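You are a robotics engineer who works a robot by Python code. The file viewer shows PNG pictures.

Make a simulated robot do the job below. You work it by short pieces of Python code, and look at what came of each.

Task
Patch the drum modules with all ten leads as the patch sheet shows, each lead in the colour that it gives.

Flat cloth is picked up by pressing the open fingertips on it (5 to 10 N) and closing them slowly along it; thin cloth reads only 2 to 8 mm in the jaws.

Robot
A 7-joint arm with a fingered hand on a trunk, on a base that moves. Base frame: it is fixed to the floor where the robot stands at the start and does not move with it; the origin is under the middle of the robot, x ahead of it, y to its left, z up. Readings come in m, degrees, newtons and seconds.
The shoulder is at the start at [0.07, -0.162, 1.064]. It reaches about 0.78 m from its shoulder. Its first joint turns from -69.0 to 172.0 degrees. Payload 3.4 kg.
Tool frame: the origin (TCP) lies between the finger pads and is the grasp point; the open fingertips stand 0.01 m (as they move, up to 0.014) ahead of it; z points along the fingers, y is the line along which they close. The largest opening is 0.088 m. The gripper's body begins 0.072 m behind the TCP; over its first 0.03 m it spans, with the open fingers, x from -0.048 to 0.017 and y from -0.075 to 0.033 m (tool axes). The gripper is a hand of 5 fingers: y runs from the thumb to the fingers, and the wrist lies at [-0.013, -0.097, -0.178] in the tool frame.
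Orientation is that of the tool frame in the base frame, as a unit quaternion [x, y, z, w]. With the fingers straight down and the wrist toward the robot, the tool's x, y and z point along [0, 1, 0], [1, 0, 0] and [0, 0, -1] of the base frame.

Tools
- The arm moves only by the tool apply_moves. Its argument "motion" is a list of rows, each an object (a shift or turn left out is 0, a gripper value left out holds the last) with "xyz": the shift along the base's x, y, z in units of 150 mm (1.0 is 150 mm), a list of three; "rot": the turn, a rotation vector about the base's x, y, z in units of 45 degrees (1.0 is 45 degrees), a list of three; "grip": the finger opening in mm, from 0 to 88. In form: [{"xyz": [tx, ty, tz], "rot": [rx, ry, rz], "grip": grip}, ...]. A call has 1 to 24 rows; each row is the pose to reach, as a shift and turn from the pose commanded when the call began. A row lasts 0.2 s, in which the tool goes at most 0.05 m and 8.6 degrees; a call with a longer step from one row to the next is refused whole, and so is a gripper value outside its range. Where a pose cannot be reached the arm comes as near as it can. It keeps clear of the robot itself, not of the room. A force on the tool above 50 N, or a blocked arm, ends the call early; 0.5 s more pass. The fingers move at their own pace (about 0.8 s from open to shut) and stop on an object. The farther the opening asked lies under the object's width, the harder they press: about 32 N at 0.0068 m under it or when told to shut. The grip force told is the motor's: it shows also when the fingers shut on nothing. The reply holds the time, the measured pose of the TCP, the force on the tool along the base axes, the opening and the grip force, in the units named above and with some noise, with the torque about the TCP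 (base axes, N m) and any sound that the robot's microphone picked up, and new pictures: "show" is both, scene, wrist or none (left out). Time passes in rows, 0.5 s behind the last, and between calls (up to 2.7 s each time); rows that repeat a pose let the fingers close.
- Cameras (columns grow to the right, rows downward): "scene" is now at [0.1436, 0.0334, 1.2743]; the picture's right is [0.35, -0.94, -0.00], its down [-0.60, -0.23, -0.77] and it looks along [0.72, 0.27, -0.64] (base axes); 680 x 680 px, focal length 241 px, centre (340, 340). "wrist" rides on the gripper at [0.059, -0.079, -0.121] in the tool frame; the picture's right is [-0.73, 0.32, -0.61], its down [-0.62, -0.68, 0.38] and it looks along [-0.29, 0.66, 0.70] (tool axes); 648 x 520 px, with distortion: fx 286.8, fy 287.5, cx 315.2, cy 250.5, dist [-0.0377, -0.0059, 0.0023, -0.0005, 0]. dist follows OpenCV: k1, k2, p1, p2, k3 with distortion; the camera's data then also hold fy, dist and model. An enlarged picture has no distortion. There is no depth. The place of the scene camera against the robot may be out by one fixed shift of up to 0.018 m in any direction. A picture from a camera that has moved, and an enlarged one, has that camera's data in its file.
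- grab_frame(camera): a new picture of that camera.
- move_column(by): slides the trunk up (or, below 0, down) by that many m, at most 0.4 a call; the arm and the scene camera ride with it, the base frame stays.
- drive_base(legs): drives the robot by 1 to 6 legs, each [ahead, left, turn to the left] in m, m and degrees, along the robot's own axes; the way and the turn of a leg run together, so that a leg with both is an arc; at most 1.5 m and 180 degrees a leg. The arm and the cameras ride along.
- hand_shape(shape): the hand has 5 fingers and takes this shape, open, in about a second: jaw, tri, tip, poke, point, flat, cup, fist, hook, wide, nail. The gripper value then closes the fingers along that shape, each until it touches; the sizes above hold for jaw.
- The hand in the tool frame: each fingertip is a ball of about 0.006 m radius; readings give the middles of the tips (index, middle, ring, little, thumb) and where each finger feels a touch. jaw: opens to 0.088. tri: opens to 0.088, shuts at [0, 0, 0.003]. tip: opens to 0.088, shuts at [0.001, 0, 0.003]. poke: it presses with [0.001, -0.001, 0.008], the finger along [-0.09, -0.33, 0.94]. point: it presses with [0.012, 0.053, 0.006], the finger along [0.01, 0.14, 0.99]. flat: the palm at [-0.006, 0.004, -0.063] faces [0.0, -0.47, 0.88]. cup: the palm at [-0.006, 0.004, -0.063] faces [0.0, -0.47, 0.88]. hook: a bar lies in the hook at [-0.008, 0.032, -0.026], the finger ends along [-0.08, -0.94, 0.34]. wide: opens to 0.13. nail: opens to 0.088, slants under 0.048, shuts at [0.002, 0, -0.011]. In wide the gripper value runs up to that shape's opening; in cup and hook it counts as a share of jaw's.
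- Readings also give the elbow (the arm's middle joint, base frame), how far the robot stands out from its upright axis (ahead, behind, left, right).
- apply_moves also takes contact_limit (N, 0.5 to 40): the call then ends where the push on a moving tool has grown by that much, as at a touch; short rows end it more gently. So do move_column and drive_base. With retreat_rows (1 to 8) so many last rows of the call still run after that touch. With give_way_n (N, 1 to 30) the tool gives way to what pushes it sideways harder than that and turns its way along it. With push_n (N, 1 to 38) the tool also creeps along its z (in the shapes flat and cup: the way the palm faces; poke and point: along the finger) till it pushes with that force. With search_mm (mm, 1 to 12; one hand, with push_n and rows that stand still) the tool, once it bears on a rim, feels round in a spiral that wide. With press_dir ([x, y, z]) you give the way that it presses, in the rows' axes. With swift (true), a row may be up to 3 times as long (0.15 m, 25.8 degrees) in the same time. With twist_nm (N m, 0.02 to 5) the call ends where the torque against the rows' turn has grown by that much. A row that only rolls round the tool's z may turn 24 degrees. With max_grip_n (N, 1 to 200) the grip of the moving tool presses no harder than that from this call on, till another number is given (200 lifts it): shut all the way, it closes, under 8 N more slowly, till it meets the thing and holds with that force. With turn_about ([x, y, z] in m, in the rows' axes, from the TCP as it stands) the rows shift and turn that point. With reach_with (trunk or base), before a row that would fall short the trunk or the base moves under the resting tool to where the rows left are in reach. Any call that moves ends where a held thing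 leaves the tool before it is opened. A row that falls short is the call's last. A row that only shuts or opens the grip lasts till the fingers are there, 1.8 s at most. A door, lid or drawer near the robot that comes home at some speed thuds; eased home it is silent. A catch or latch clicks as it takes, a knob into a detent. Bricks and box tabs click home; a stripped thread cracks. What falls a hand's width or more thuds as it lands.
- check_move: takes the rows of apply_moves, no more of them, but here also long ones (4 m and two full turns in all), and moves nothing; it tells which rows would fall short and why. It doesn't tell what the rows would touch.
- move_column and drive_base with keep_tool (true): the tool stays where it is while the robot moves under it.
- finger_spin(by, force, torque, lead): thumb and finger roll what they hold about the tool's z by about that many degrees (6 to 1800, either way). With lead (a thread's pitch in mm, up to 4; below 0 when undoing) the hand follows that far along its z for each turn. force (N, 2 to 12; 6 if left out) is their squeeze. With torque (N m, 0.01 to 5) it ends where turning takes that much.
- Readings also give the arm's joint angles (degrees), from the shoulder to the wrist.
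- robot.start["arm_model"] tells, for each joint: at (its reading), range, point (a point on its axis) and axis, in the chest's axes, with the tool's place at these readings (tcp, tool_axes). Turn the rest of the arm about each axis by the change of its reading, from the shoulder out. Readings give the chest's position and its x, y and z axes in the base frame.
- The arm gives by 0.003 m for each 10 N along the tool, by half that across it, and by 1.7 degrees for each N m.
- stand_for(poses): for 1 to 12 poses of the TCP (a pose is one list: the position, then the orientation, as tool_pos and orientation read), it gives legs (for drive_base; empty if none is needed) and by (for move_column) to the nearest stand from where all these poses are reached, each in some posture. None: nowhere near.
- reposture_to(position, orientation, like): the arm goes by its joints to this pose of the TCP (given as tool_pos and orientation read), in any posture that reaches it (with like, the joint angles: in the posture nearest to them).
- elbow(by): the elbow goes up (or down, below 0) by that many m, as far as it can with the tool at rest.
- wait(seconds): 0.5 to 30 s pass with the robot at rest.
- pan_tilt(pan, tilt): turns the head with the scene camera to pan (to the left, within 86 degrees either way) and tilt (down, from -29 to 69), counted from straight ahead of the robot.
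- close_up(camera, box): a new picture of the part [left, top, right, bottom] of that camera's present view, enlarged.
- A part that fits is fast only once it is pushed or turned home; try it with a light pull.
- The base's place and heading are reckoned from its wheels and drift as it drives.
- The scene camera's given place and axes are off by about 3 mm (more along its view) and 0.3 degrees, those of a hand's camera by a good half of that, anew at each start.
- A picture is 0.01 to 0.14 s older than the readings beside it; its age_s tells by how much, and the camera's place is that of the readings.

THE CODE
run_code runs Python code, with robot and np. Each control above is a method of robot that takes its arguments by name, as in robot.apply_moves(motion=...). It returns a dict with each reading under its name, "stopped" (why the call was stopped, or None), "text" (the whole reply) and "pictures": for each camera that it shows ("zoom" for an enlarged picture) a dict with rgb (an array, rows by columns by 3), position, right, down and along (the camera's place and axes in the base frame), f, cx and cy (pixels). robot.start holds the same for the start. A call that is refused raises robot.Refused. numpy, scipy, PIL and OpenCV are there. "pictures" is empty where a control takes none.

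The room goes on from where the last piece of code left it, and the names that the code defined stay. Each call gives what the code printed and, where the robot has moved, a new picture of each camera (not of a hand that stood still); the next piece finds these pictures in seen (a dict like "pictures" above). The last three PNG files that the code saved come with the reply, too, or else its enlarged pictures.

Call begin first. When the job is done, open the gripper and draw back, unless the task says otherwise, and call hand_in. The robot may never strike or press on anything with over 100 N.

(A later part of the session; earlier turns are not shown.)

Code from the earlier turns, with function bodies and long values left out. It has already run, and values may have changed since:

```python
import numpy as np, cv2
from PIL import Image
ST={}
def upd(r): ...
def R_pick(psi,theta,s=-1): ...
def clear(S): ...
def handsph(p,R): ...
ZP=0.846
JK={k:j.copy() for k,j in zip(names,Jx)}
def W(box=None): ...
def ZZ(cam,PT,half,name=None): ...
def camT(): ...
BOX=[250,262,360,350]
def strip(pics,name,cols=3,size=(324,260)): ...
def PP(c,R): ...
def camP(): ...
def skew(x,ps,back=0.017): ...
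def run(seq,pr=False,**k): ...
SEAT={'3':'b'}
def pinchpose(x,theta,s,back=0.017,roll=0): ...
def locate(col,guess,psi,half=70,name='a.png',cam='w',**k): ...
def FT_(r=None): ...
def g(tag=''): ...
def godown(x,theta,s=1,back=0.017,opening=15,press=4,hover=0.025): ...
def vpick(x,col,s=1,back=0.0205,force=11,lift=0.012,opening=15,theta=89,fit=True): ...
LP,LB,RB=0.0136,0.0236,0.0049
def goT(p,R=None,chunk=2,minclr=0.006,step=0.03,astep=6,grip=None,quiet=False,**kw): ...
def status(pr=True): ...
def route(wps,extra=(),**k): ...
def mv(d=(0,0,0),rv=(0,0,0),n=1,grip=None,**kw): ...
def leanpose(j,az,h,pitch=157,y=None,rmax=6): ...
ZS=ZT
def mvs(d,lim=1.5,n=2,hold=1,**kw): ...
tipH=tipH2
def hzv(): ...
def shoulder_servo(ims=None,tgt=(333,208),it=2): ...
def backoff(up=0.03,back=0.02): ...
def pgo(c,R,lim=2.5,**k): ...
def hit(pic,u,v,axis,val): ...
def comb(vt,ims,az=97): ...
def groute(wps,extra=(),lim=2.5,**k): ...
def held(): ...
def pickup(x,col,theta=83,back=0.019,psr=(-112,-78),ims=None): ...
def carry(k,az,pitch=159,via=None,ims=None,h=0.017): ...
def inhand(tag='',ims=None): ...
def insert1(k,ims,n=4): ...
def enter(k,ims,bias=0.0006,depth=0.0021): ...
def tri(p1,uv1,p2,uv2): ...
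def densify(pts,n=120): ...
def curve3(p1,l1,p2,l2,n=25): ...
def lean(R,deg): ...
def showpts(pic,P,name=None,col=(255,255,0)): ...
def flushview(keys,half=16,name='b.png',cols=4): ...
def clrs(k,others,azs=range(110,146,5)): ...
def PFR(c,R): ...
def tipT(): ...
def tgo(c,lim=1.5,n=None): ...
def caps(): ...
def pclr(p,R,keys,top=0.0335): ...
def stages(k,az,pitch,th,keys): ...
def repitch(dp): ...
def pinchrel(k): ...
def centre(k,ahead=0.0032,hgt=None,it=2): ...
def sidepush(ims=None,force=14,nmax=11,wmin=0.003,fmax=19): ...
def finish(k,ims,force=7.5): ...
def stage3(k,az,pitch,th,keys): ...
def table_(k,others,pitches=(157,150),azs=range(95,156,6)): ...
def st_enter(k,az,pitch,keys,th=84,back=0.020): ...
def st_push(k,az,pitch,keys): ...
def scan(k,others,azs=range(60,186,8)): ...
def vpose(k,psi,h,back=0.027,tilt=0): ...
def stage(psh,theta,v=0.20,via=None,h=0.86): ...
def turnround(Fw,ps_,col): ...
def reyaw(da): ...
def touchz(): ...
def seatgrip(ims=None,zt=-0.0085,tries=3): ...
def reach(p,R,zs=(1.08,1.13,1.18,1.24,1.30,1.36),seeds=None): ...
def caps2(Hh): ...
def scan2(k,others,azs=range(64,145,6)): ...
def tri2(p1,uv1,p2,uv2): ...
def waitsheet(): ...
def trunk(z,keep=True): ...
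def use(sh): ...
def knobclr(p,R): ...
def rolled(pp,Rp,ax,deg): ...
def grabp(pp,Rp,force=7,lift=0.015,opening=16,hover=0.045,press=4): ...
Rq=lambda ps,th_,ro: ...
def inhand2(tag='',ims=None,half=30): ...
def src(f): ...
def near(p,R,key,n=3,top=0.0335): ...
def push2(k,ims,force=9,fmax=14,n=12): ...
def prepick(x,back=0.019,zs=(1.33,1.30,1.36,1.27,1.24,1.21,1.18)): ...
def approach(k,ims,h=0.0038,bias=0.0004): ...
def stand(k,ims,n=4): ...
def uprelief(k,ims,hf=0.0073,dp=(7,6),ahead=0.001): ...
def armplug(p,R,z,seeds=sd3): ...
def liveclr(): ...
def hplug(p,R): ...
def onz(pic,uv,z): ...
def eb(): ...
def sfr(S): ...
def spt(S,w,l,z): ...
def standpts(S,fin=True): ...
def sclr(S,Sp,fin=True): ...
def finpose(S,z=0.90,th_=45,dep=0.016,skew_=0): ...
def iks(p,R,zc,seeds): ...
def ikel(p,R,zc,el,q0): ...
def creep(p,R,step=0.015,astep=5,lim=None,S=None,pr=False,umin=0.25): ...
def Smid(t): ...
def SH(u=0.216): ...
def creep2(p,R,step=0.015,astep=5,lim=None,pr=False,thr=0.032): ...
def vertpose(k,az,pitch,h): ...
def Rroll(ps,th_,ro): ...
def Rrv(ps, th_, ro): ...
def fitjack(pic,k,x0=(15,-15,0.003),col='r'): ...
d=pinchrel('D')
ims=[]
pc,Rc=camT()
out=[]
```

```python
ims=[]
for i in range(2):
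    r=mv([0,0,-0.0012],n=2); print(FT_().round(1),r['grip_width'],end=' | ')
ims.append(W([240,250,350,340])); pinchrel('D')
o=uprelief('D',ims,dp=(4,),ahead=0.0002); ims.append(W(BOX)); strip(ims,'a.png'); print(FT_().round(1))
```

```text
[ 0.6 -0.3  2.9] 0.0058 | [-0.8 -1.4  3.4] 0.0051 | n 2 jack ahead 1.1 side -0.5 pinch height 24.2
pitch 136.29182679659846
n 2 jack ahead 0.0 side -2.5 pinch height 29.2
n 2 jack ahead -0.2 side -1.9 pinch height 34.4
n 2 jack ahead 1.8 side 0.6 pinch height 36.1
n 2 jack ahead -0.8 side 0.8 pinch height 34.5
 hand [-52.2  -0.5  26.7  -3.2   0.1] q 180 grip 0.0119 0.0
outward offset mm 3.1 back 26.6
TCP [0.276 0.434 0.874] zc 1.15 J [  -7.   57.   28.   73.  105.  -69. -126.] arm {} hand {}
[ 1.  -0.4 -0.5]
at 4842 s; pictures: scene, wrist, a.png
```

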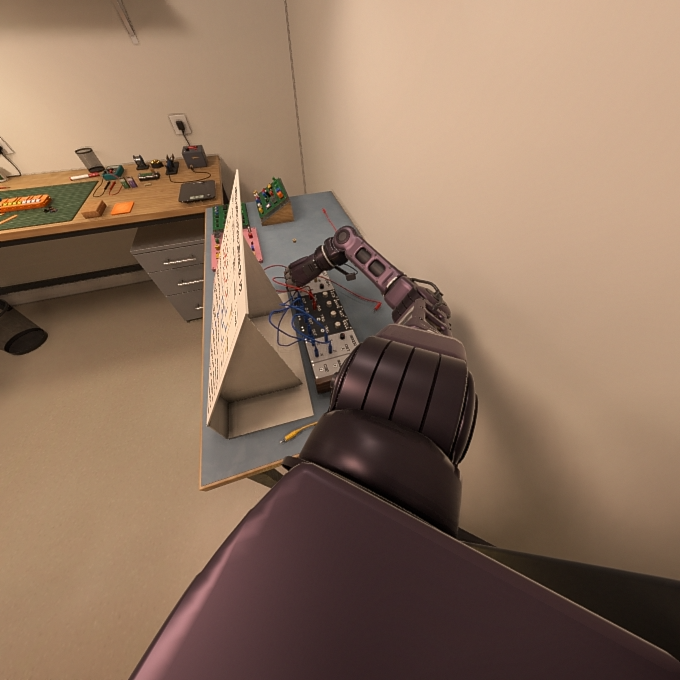

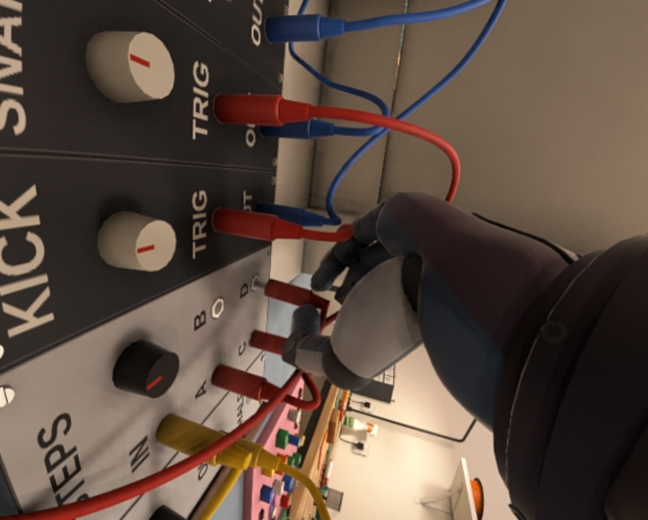

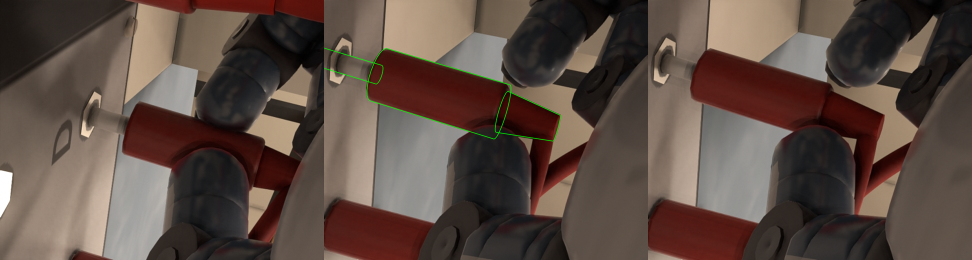

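```python
ims=[]; mvs(hzv()*0.0011+[0,0,0.0003],lim=0); pinchrel('D')
r=mv(grip=0,n=6,max_grip_n=4); g('4N'); print(FT_().round(1)); ims.append(W(BOX)); strip(ims,'a.png',cols=2)
```

```text
n 2 jack ahead -1.2 side 0.5 pinch height 34.8
4N w 4.4 N 4.7 Fz 1.6 tips [ 3.2  7.2 -9.6] [  2.7  -8.1 -11.8] t [ 3.6  4.8 -8.2] [ 4.  -3.6 -9.2]
[ 0.  -1.   1.6]
at 4845 s; pictures: scene, wrist, a.png
```

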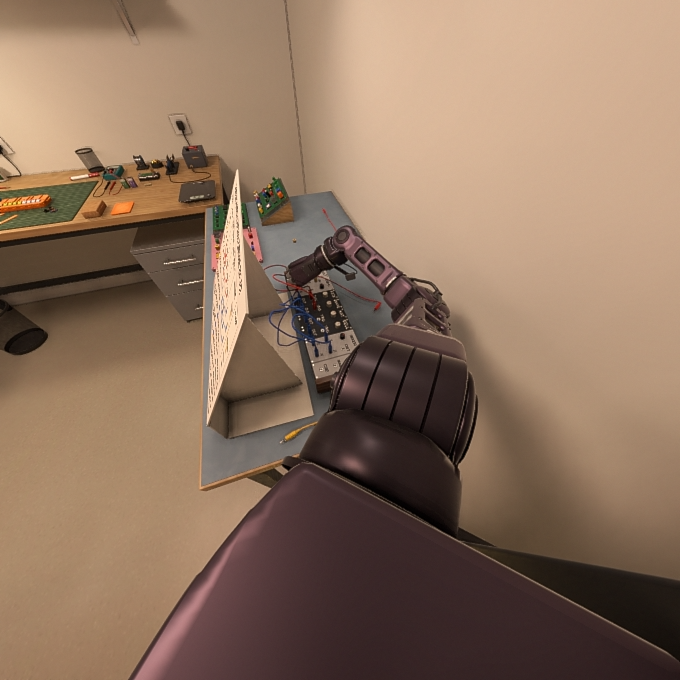

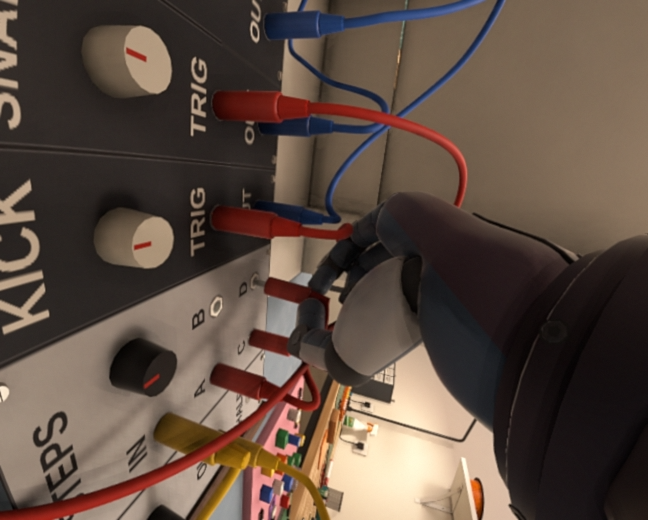

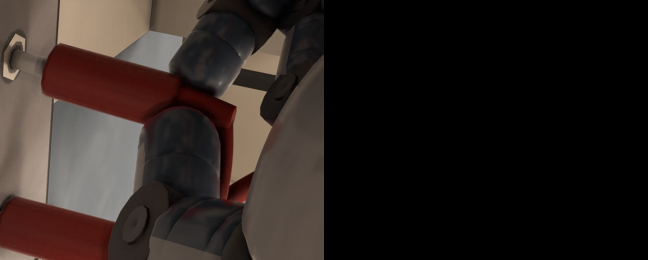

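```python
ims=[]; ok=push2('D',ims,force=9,n=14); g(''); ims.append(W(BOX)); strip(ims,'a.png',cols=2); eb()
```

```text
firm w 4.6 N 8.9 Fz 0.4 tips [ 3.2  7.2 -9.6] [  2.7  -8.1 -11.8] t [ 5.4  5.2 -7.3] [ 5.3 -4.2 -7.1]
0 [-0.8 -0.   2.3] 0.0046 [] | 1 [-0.2  0.1  2.8] 0.0047 [] | 2 [-0.7 -0.1  5.4] 0.0052 [] | 3 [ 0.3 -0.2  4.8] 0.0054 [] | 4 [-0.8 -0.1  6.8] 0.0056 [] | 5 [-0.2 -0.3  6.8] 0.0058 [] | 6 [-1.1 -0.9  8.8] 0.0061 [] | 7 [ 0.1 -0.5  7.3] 0.0062 ['heard: snap'] | 8 [-0.9  0.3  6.4] 0.0062 [] | 9 [-2.3 -0.7  9.9] 0.0062 [] | 10 [-0.3 -0.5 11.2] 0.0062 [] | snap True
unloaded [-1.0, -1.7, 1.4]
 w 6.0 N 8.6 Fz 1.4 tips [  3.3   9.1 -10.9] [  0.9  -7.7 -12.2] t [ 5.3  4.5 -6.9] [ 3.8 -3.7 -8.1]
elbow [0.482 0.128 0.991] [  -6.   57.   27.   72.  104.  -69. -127.] 1.15 None []
at 4854 s; pictures: scene, wrist, a.png
```

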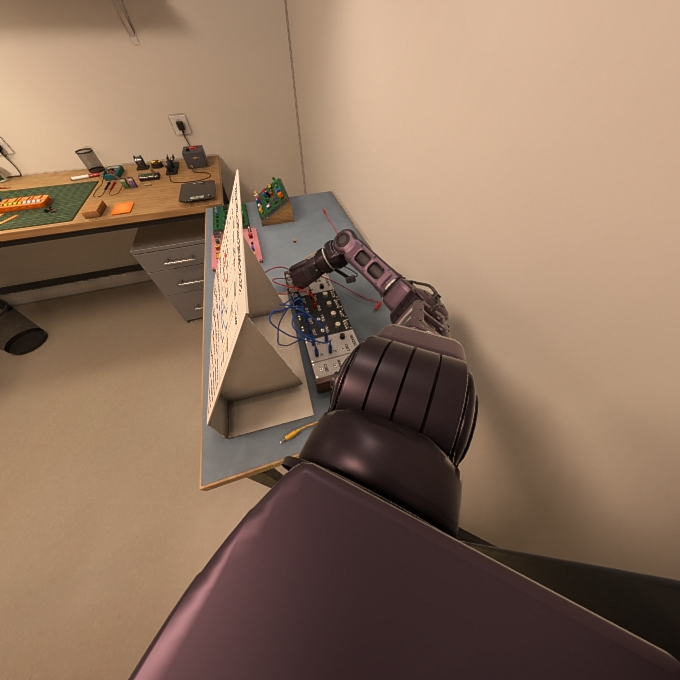

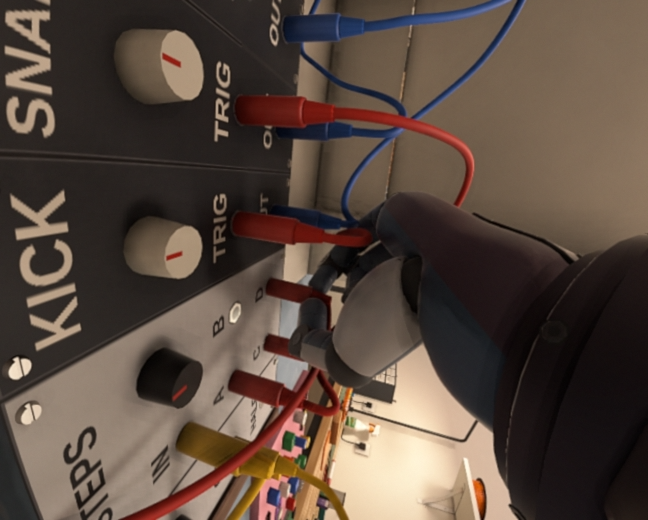

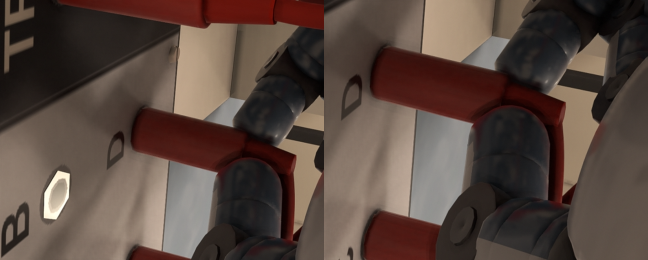

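```python
r=mv(grip=14,n=4,max_grip_n=5); g('open'); hz=hzv(); out=[]
for d in (-hz*0.004+[0,0,0.010],-hz*0.008+[0,0,0.016],np.array([0.02,-0.008,0.012]),np.array([0.025,-0.005,0.004])):
    r=mv(d,n=4,contact_limit=2); print(FT_().round(1),r['stopped']); out.append(robot.grab_frame(camera='wrist')['pictures']['wrist'])
    if r['stopped']: break
eb(); strip(out,'a.png',cols=2)
```

```text
open w 16.3 N 0.0 Fz 0.2 tips [  1.4  14.2 -10.7] [  1.5 -15.2 -11.3] t None None
[ 0.4 -0.1  0.3] None
[-0.6 -0.5  0. ] None
[0.6 0.  0.5] None
[ 0.1 -0.3  0.4] None
elbow [0.527 0.104 1.022] [ -27.   61.   44.   79.  114.  -70. -127.] 1.15 None []
at 4862 s; pictures: scene, wrist, a.png
```

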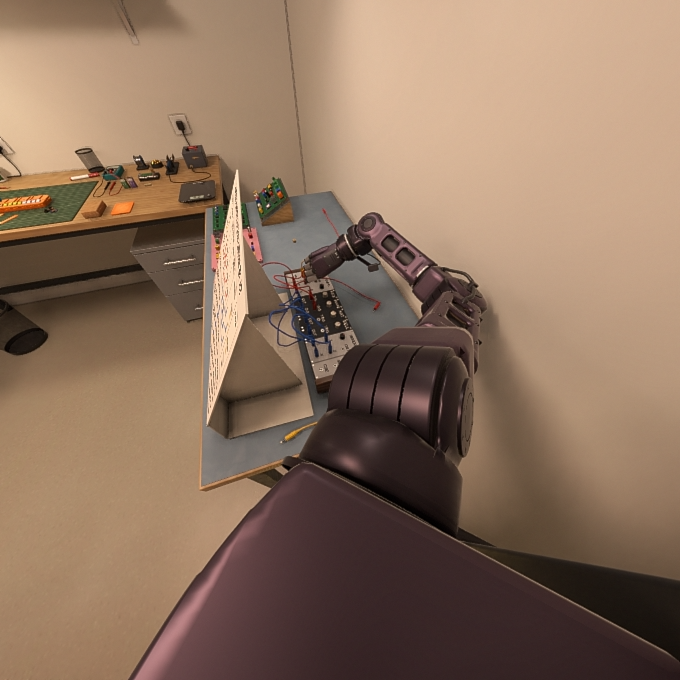

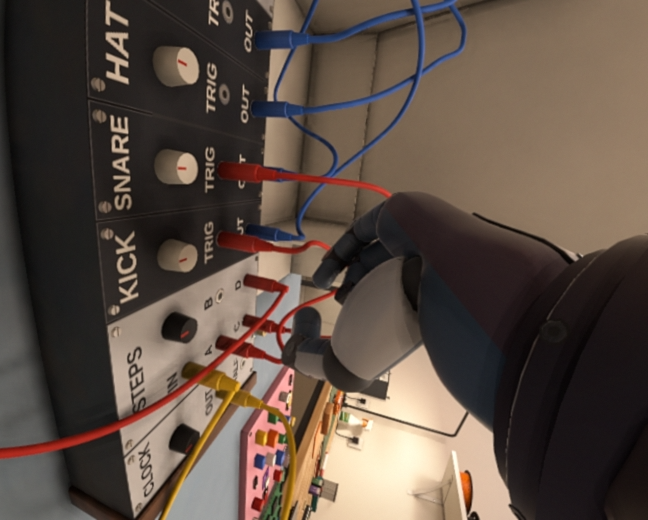

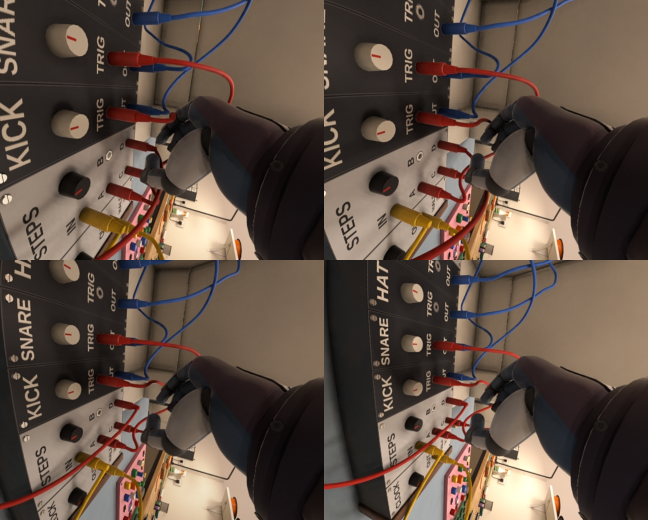

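```python
upd(robot.elbow(by=-0.03)); eb()
route([PP([0.39,0.39,0.935],R_pick(-75,130,1))],step=0.02,astep=5,contact_limit=3); eb()
wps=[PP([0.43,0.36,0.93],R_pick(-100,112,1)),PP([0.46,0.36,0.91],R_pick(-145,92,1))]
route(wps,step=0.025,astep=6,contact_limit=3); eb()
Image.fromarray(ZZ('h',[0.42,0.40,0.85],50)['rgb']).save('a.png')
```

```text
elbow [0.512 0.107 0.997] [ -19.   56.   45.   79.  105.  -77. -124.] 1.149 None []
plan2 [('z', 1.29), '.'] margin 0.042 t 0.6
TCP [0.388 0.398 0.928] zc 1.29 J [ -15.   40.   51.   74.   84.  -75. -125.] arm {} hand {}
elbow [0.481 0.059 1.068] [ -15.   40.   51.   74.   84.  -75. -125.] 1.291 None []
plan2 ['.', '.'] margin 0.055 t 2.1
TCP [0.463 0.362 0.9  ] zc 1.29 J [-11.  30.  64.  83.  49. -77. -47.] arm {} hand {}
elbow [0.456 0.032 1.041] [-11.  30.  64.  83.  49. -77. -47.] 1.292 None []
at 4886 s; pictures: scene, wrist, a.png
```

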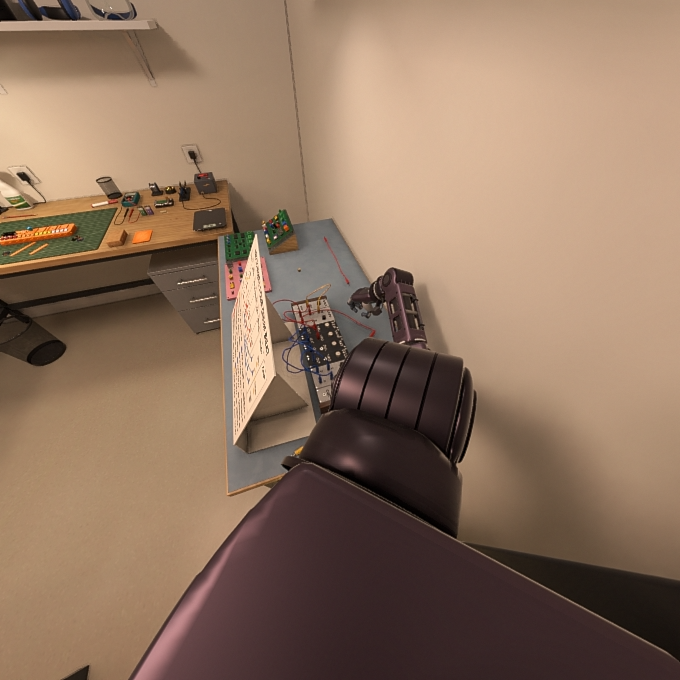

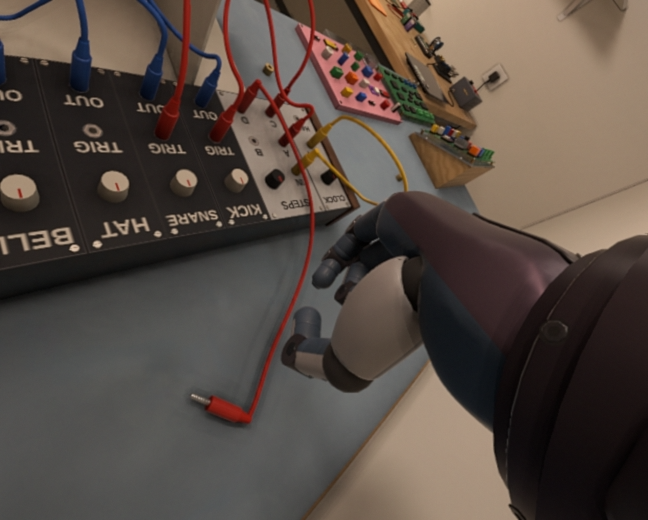

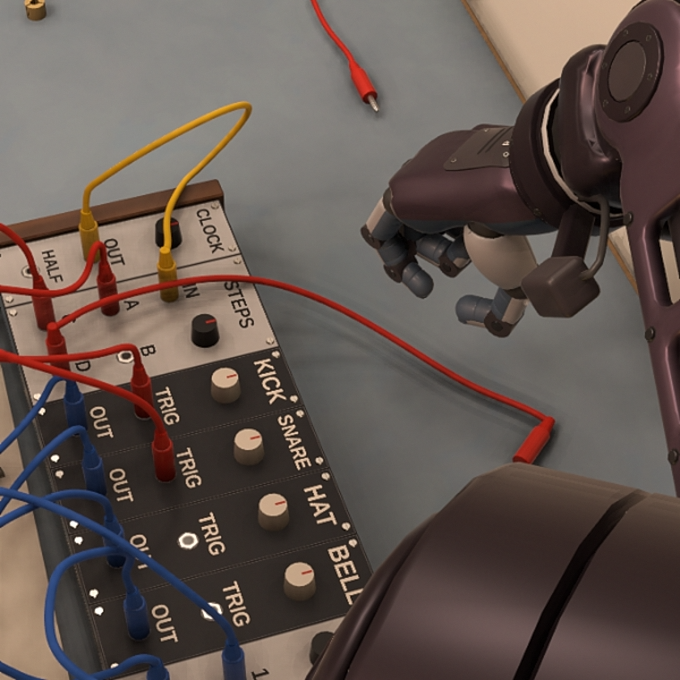

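```python
w0=robot.grab_frame(camera='wrist')['pictures']['wrist']; f_=onz(w0,(212,403),ZS+RB); r_=onz(w0,(248,417),ZS+RB); ps0=np.degrees(np.arctan2(*(f_-r_)[[1,0]])); print(f_,ps0)
X,q=locate('r',f_[:2],ps0,half=55)
for ps in (190,200,210,220,230):
    xs=skew(X,ps,0.020); pp,Rp=pinchpose(xs,83,1,back=0.020); print(ps,clear(handsph(pp,Rp))['wall'],[(x[0],x[1],x[2],x[3]) for x in reach(pp,Rp,zs=(1.24,1.29),seeds=[[-4,40,50,60,30,-60,-20],[-10,40,50,50,60,-70,-70]])])
```

```text
[0.4988 0.3314 0.8049] -138.30161709219868
plug [   0.4974    0.33   -139.7416] fit 0.94 228
190 0.006 [(1.24, 0.018, 72, -61), (1.29, 0.018, 59, -53)]
200 -0.009 [(1.24, 0.004, 66, -64), (1.29, 0.004, 52, -57)]
210 -0.021 [(1.24, -0.009, 59, -67), (1.29, -0.009, 43, -61)]
220 -0.032 [(1.24, -0.019, 51, -72), (1.29, -0.019, 29, -66)]
230 -0.039 [(1.24, -0.027, 41, -76)]
at 4886 s; pictures: a.png
```

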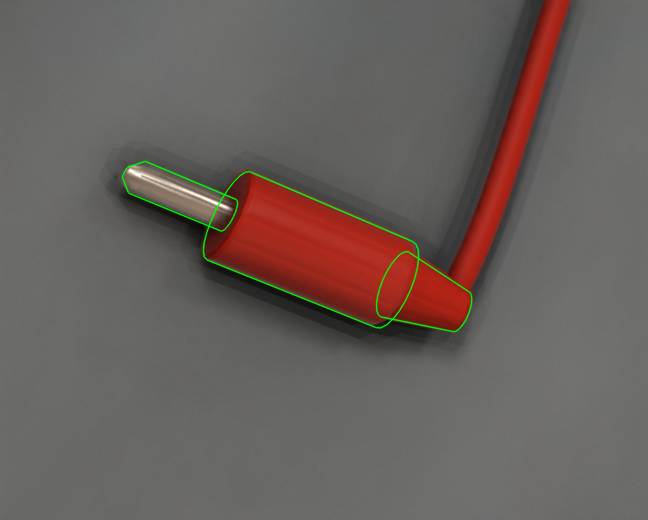

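```python
for ps,t_ in ((205,96),(208,100),(212,102),(212,106)):
    xs=skew(X,ps,0.016); pp,Rp=pinchpose(xs,t_,1,back=0.016); cl=clear(handsph(pp,Rp)); print(ps,t_,cl['wall'],cl['table'],cl['case'],[(x[0],x[1],x[2],x[3]) for x in reach(pp,Rp,zs=(1.24,1.29),seeds=[[-4,40,50,60,30,-60,-20],[-10,40,50,50,60,-70,-70]])])
```

```text
205 96 0.022 -0.001 0.083 [(1.24, 0.034, 77, -57), (1.29, 0.034, 65, -49)]
208 100 0.028 -0.001 0.079 [(1.24, 0.04, 78, -55), (1.29, 0.04, 67, -47)]
212 102 0.026 -0.001 0.076 [(1.24, 0.039, 78, -57), (1.29, 0.039, 66, -46)]
212 106 0.036 -0.001 0.073 [(1.24, 0.048, 81, -55), (1.29, 0.048, 69, -43)]
at 4886 s; pictures: none, as the robot has not moved
```

```python
xs=skew(X,209,0.016); pp,Rp=pinchpose(xs,99,1,back=0.016)
route([(pp+[0,0,0.065],Rp),(pp+[0,0,0.028],Rp)],extra=[(pp-[0,0,0.004],Rp)],step=0.015,contact_limit=2); eb()
X2,q=locate('r',X[:2],X[2],name='b.png')
if np.linalg.norm(X2[:2]-X[:2])>0.008: raise RuntimeError('moved')
xs=skew(X2,209,0.016)
vpick(xs,'r',back=0.016,force=6,theta=99,lift=0.008,fit=False); eb(); status()
```

```text
plan2 ['.', '.'] margin 0.036 t 2.2
TCP [0.515 0.344 0.821] zc 1.29 J [ -6.  23.  74.  72.  40. -66. -64.] arm {'wall': 0.032} hand {}
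elbow [0.424 0.019 1.018] [ -6.  23.  74.  72.  40. -66. -64.] 1.291 None []
plug [   0.4981    0.3299 -139.7159] fit 0.77 189
TCP [0.513 0.342 0.822] zc 1.29 J [ -6.  22.  74.  73.  40. -66. -64.] arm {'wall': 0.034} hand {}
down: err mm [-1.2 -1.3  2. ] F [-0.3, 0.8, 3.6]
lift w 4.7 N 2.6 Fz -0.6 tips [ 2.8  8.5 -9.2] [  1.7 -10.9 -11.6] t [ 3.1  5.  -9.7] [  2.6  -6.2 -10.2]
elbow [0.418 0.017 1.017] [ -6.  22.  74.  69.  41. -63. -67.] 1.29 None []
TCP [0.512 0.339 0.804] zc 1.29 J [ -6.  22.  74.  69.  41. -63. -67.] arm {'wall': 0.036} hand {'table': 0.007}
at 4904 s; pictures: scene, wrist, b.png, pick.png
```

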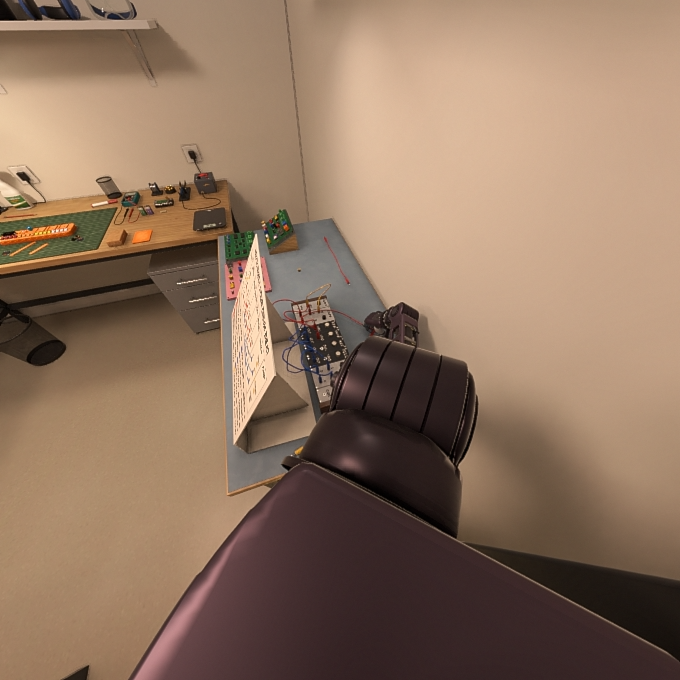

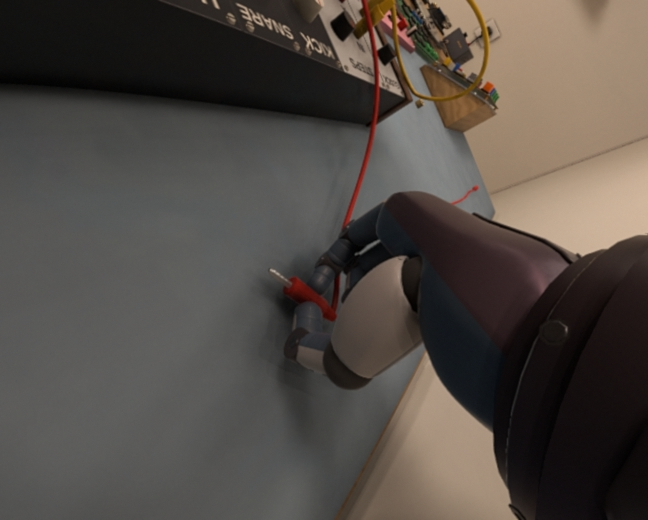

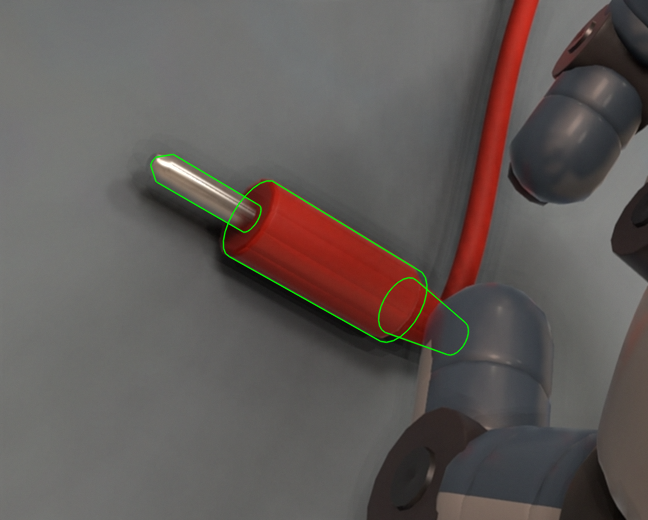

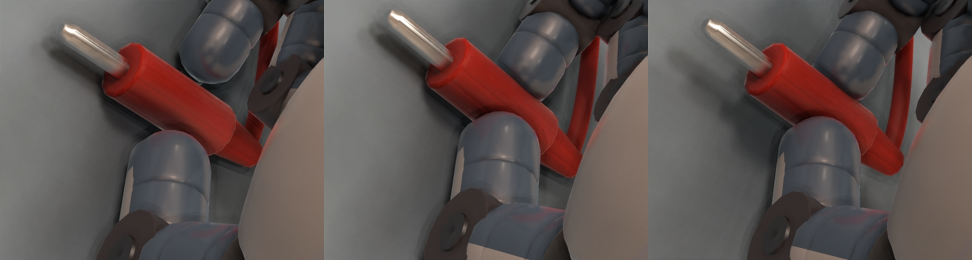

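```python
r=mv(grip=0,n=2,max_grip_n=6); g('')
route([PP([0.485,0.315,0.822],R_pick(220,99,1)),PP([0.455,0.275,0.82],R_pick(-115,99,1))],extra=[PP([0.457,0.279,0.803],R_pick(-115,83,1))],step=0.012,astep=4,contact_limit=2); held(); eb(); g('')
out=[W(BOX)]; c=camP(); r=mv([0,0,ZS+0.0065-c[2]],n=5,contact_limit=1.5); print(camP())
r=mv(grip=15,n=3,max_grip_n=5); out.append(W(BOX)); r=mv([0,0,0.004],n=2); c=camP()
goT(*PP(c+[0,0,0.004],R_pick(-115,83,1)),step=0.01,astep=4,quiet=True,contact_limit=2); out.append(W(BOX)); strip(out,'b.png')
X,q=locate('r',c[:2]+0.015*np.array([np.cos(np.radians(-112)),np.sin(np.radians(-112))]),-112); eb()
```

```text
w 4.8 N 3.4 Fz -0.1 tips [ 2.8  8.5 -9.2] [  1.7 -10.9 -11.6] t [ 2.6  3.9 -8.3] [ 2.2 -5.5 -9.7]
plan2 ['.', '.'] margin 0.023 t 6.6
TCP [0.455 0.279 0.81 ] zc 1.29 J [-13.  19.  69.  78.  56. -81. -92.] arm {'wall': 0.044} hand {'table': 0.013, 'case': 0.011}
elbow [ 0.432 -0.018  1.01 ] [-13.  19.  69.  78.  56. -81. -92.] 1.289 None []
 w 5.0 N 3.4 Fz -0.5 tips [ 2.8  8.5 -9.2] [  1.7 -10.9 -11.6] t [ 2.1  3.6 -9.4] [  3.6  -5.4 -10.8]
[0.453  0.2768 0.8075]
plug [   0.451     0.2605 -110.1865] fit 0.28 195
elbow [0.477 0.023 1.048] [-17.  32.  55.  61.  71. -81. -84.] 1.291 None []
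at 4920 s; pictures: scene, wrist, b.png, a.png
```

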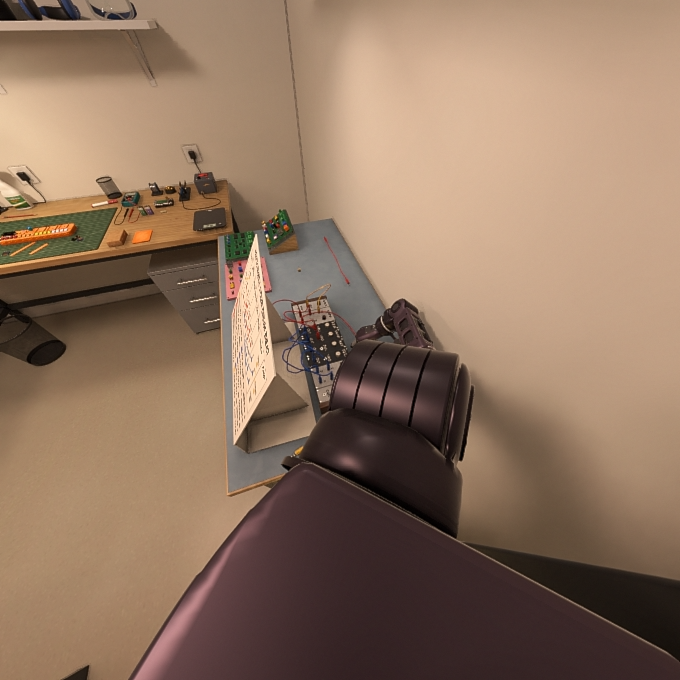

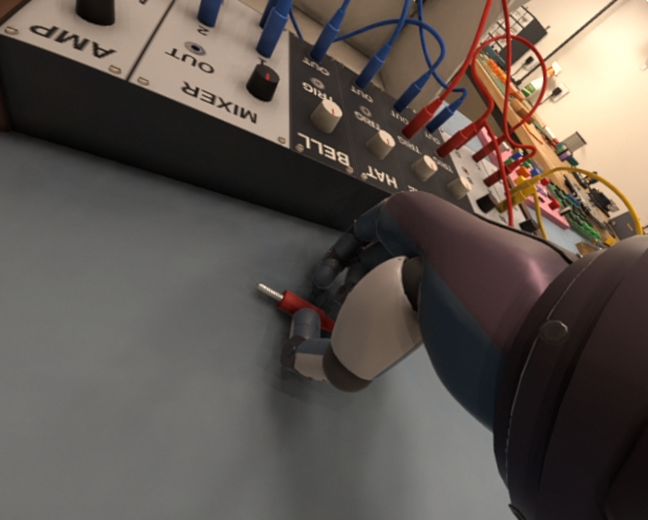

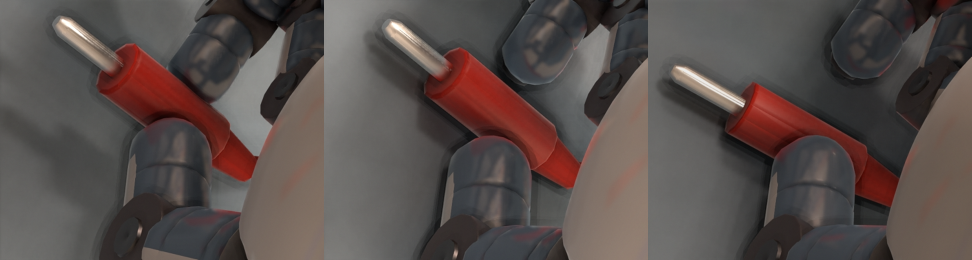

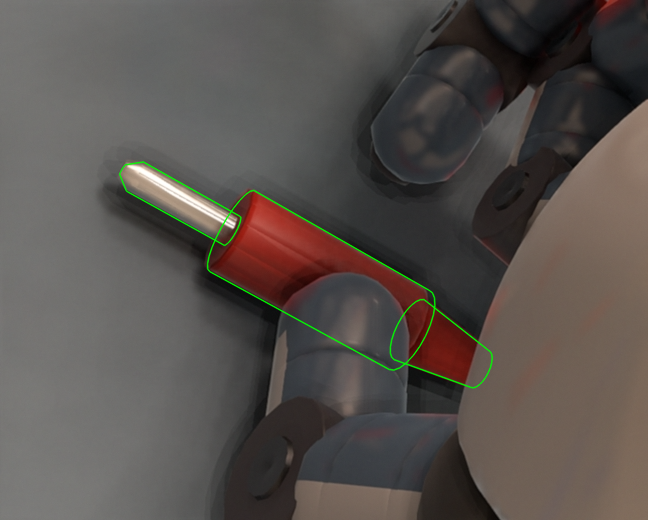

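```python
xs=skew(X,-113,0.0205)
vpick(xs,'r',back=0.0205,force=6,theta=83); eb(); status()
```

```text
TCP [0.459 0.28  0.818] zc 1.29 J [-20.  36.  52.  61.  76. -81. -83.] arm {'wall': 0.022} hand {'wall': 0.008, 'case': 0.019}
down: err mm [-0.9  0.4 -1.6] F [0.5, -0.1, 2.3]
lift w 6.6 N 2.6 Fz 0.2 tips [  3.3   8.2 -10.6] [  1.6  -9.  -11.1] t [  3.3   5.4 -10.5] [ 2.1 -6.1 -9.9]
in hand [-75.2   2.   20.3  -1.3   0.1] off [-0.3 -0.   1.2] 175
elbow [0.516 0.035 1.084] [-28.  42.  38.  58.  93. -69. -84.] 1.29 None []
TCP [0.46  0.28  0.805] zc 1.29 J [-28.  42.  38.  58.  93. -69. -84.] arm {'wall': 0.016} hand {'wall': 0.008, 'table': 0.009, 'case': 0.019}
at 4931 s; pictures: scene, wrist, pick.png
```

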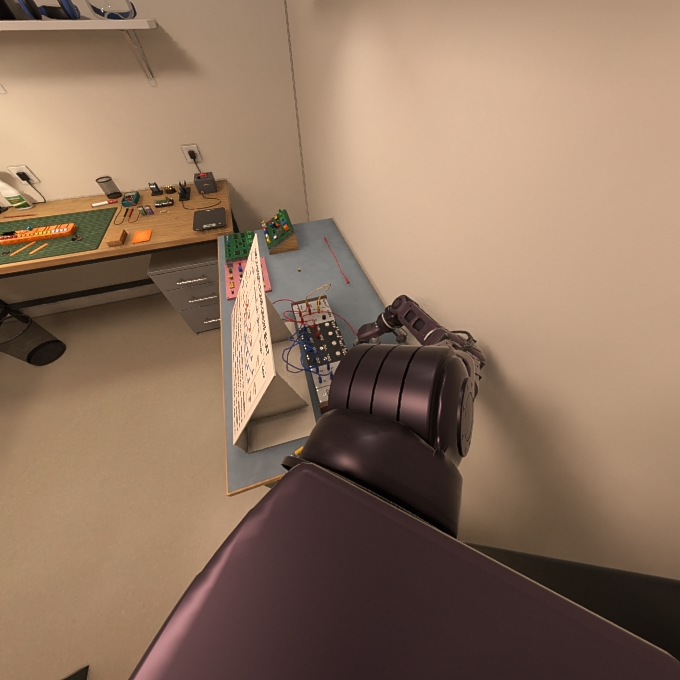

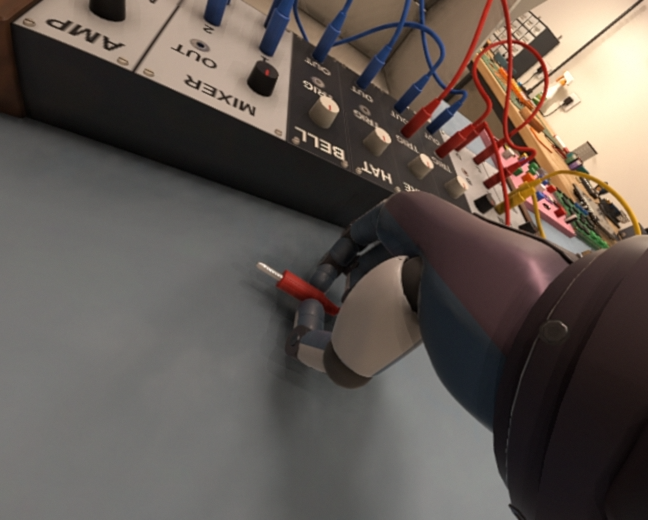

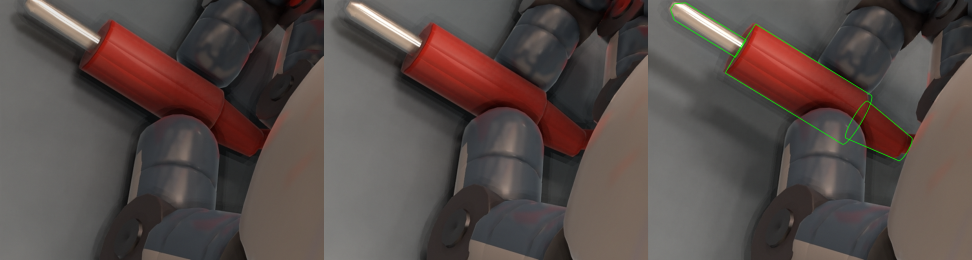

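```python
r=mv(grip=0,n=5,max_grip_n=6.5); g('6.5'); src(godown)
ims=[]; c0=camP()
route([PP(c0+[-0.008,0,0.02],R_pick(-113,92,1)),PP([0.425,0.27,0.89],R_pick(-100,110,1))],step=0.015,astep=5,contact_limit=2); held(); g(''); inhand('a',ims); eb(); strip(ims,'a.png',cols=1)
```

```text
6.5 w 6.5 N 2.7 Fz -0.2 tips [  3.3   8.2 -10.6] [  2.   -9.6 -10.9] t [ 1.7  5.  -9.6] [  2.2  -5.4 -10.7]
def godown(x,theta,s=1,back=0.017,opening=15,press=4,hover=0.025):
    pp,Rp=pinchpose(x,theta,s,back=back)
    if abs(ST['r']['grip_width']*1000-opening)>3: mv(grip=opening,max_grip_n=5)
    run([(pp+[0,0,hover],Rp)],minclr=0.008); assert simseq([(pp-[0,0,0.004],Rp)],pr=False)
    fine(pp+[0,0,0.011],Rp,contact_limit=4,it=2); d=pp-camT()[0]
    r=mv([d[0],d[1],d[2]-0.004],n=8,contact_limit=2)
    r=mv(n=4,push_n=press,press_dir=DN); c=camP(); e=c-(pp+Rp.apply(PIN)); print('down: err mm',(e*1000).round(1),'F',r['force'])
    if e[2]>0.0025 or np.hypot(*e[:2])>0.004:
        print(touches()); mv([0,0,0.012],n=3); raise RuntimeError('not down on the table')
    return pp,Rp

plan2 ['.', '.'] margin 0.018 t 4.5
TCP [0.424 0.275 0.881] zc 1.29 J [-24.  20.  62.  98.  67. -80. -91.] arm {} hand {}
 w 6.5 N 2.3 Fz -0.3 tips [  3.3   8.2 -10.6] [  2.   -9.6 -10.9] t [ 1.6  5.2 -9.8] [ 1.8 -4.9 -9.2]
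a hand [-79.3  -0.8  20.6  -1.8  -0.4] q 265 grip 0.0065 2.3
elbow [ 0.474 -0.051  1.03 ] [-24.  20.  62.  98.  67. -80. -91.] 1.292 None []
at 4943 s; pictures: scene, wrist, a.png
```

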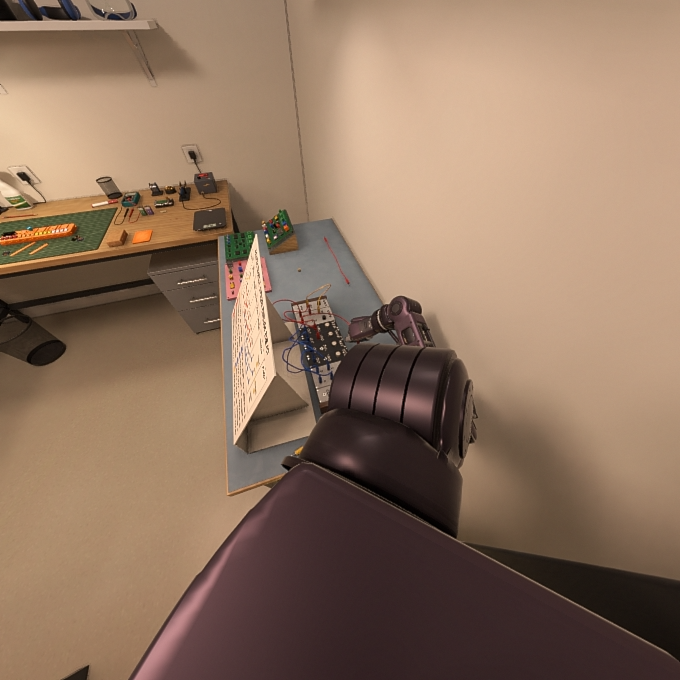

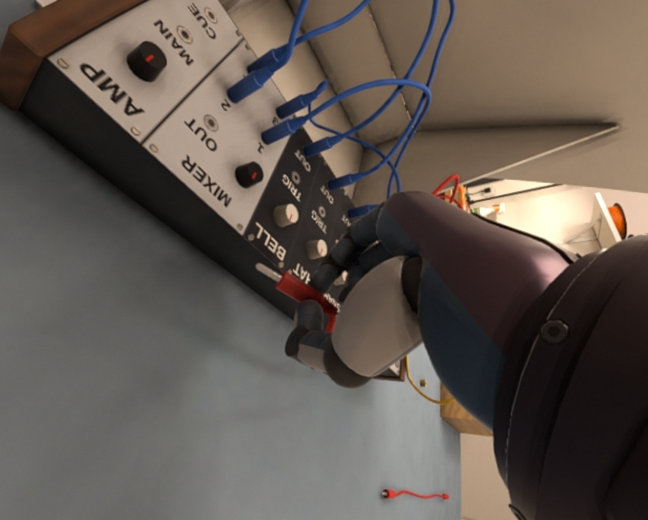

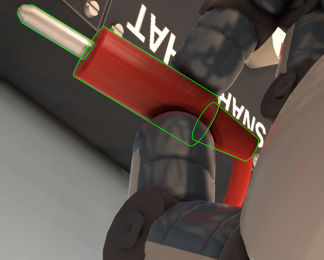

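```python
az=133; j=JK['HT']; PT=155
print([(a_,round(st_enter('HT',a_,PT,list(SEAT),th=80,back=0.0206)[0]*1000,1)) for a_ in (126,130,133,136,140)])
wps=[PP([0.395,0.27,0.91],R_pick(-80,130,1)),PP([0.365,0.28,0.915],R_pick(az-188,148,1))]
route(wps,extra=[leanpose(j,az,0.012,PT),leanpose(j,az,-0.006,PT)],step=0.015,astep=5,contact_limit=2); held(); eb(); g('')
ims=[]; inhand('',ims); ims.append(ZZ('h',[0.36,0.35,0.88],50)); strip(ims,'a.png',cols=2)
```

```text
[(126, np.float64(4.0)), (130, np.float64(5.5)), (133, np.float64(6.8)), (136, np.float64(8.4)), (140, np.float64(10.6))]
plan2 ['.', ('z', 1.22), '.'] margin 0.036 t 5.1
TCP [0.358 0.287 0.912] zc 1.22 J [ -32.   28.   60.   99.  103.  -80. -142.] arm {'wall': 0.031} hand {}
elbow [ 0.514 -0.038  0.988] [ -32.   28.   60.   99.  103.  -80. -142.] 1.218 None []
 w 6.3 N 2.3 Fz 0.5 tips [  2.9   8.6 -11.4] [  2.5  -9.2 -10.9] t [ 2.4  4.7 -9.1] [  2.   -3.7 -10.5]
 hand [-77.6  -0.1  20.6  -3.1   0.2] q 225 grip 0.0063 2.3
at 4960 s; pictures: scene, wrist, a.png
```

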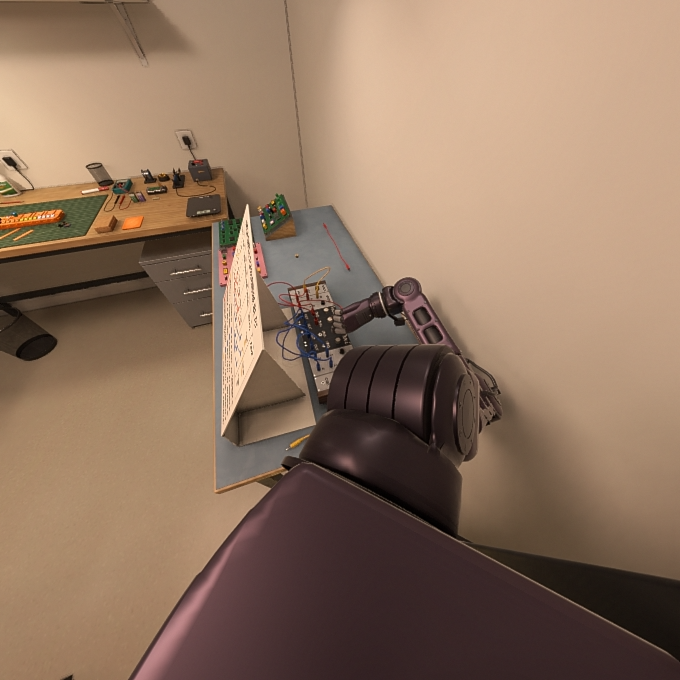

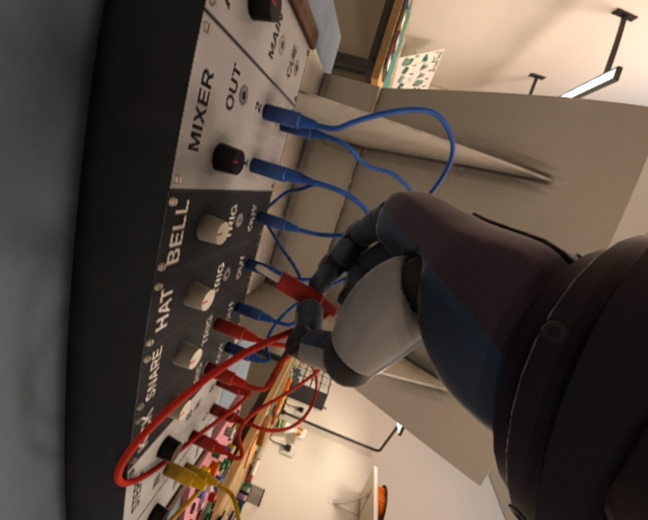

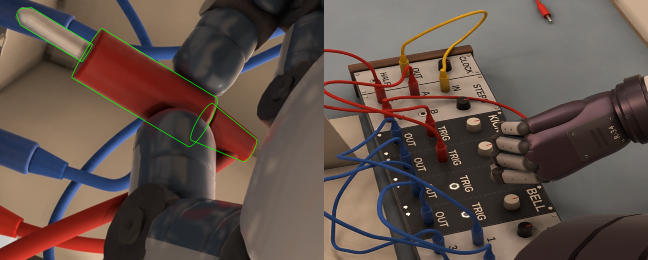

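```python
PT=154; wp=leanpose(j,az,0.012,PT); print(knobclr(*wp),{k:round(float(v),4) for k,v in pclr(*wp,list(SEAT)).items() if v<0.02})
run([leanpose(j,az,0.028,PT),wp],step=0.012,astep=4,contact_limit=2); held(); ims=[]; ST.pop('reg',None); inhand2('',None)
e=approach('HT',ims,h=0.0035); ims.append(ZZ('w',[*j,ZP+0.004],18)); strip(ims,'a.png',cols=2); eb()
```

```text
0.022399026469407557 {'HO': 0.0168, 'BO': 0.0165}
TCP [0.305 0.318 0.888] zc 1.22 J [ -22.   31.   50.   88.  105.  -80. -154.] arm {} hand {}
 hand [-74.3   2.3  21.   -3.1   0.1] q 189 grip 0.0063 3.0
   refined [-74.5   2.1  21.   -3.2   0.2] 317
tip [-4.8  1.1 10.4] depth 4.9 side 0.1 n 1 reg [ 0.6  1.1 -1.4] axis [ 5.5 -9.4] camz 42
[-0.1  1.   0.1] None
 hand [-78.1  -0.4  20.4  -3.9   0.6] q 191 grip 0.0063 3.0
   refined [-78.8  -0.6  20.4  -3.8   0.5] 318
fit jumped, keep
tip [ 3.1 -1.2  4.6] depth -3.3 side 0.5 n 2 reg [ 0.6  1.1 -1.4] axis [ 5.5 -9.5] camz 36
elbow [0.496 0.005 0.982] [ -24.   32.   48.   86.  108.  -78. -157.] 1.219 None []
at 4970 s; pictures: scene, wrist, a.png
```

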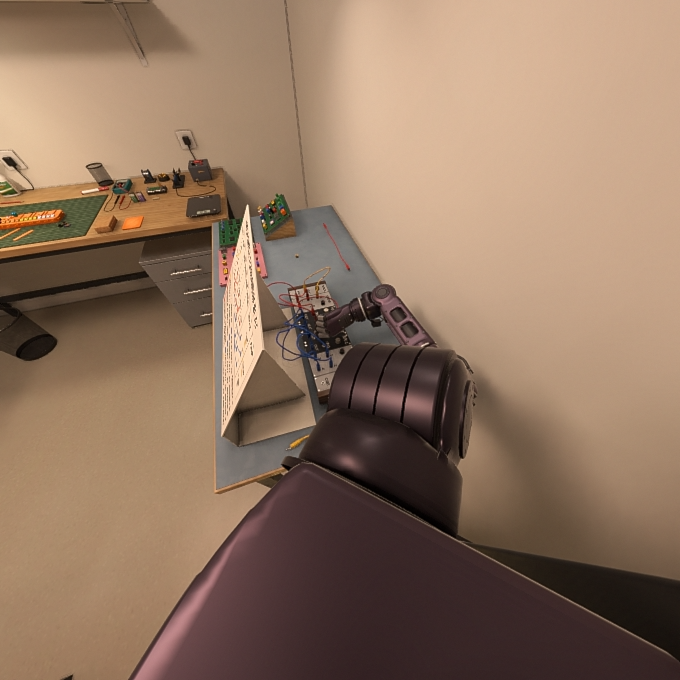

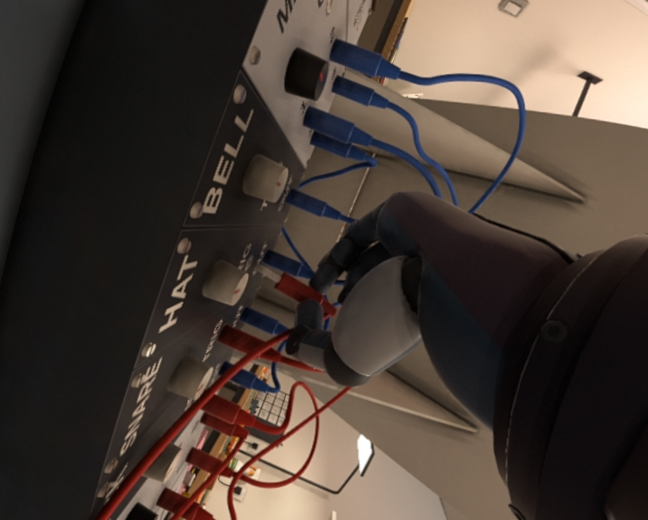

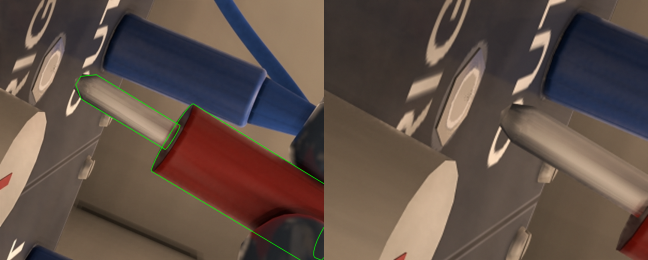

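```python
ST['y']=np.array([-77.8,0.0,0.0205,-0.0036,0.0004]); e,dv,side,ax=tipH('HT')
d=-e; d[2]=-0.001; mvs(d*[0.85,0.85,1]); e,dv,side,ax=tipH('HT')
z=ZZ('w',[*j,ZP+0.004],18); hh=ZZ('h',[*j,ZP+0.01],12); strip([z,hh],'a.png',cols=2)
```

```text
tip [ 5.  -1.6  5.2] depth -5.2 side 0.3 n 2 reg [ 0.6  1.1 -1.4] axis [  9.3 -10.4] camz 36
tip [-0.1  1.6  2.4] depth 0.5 side -1.6 n 1 reg [ 0.6  1.1 -1.4] axis [  9.2 -10.2] camz 34
at 4971 s; pictures: scene, wrist, a.png
```

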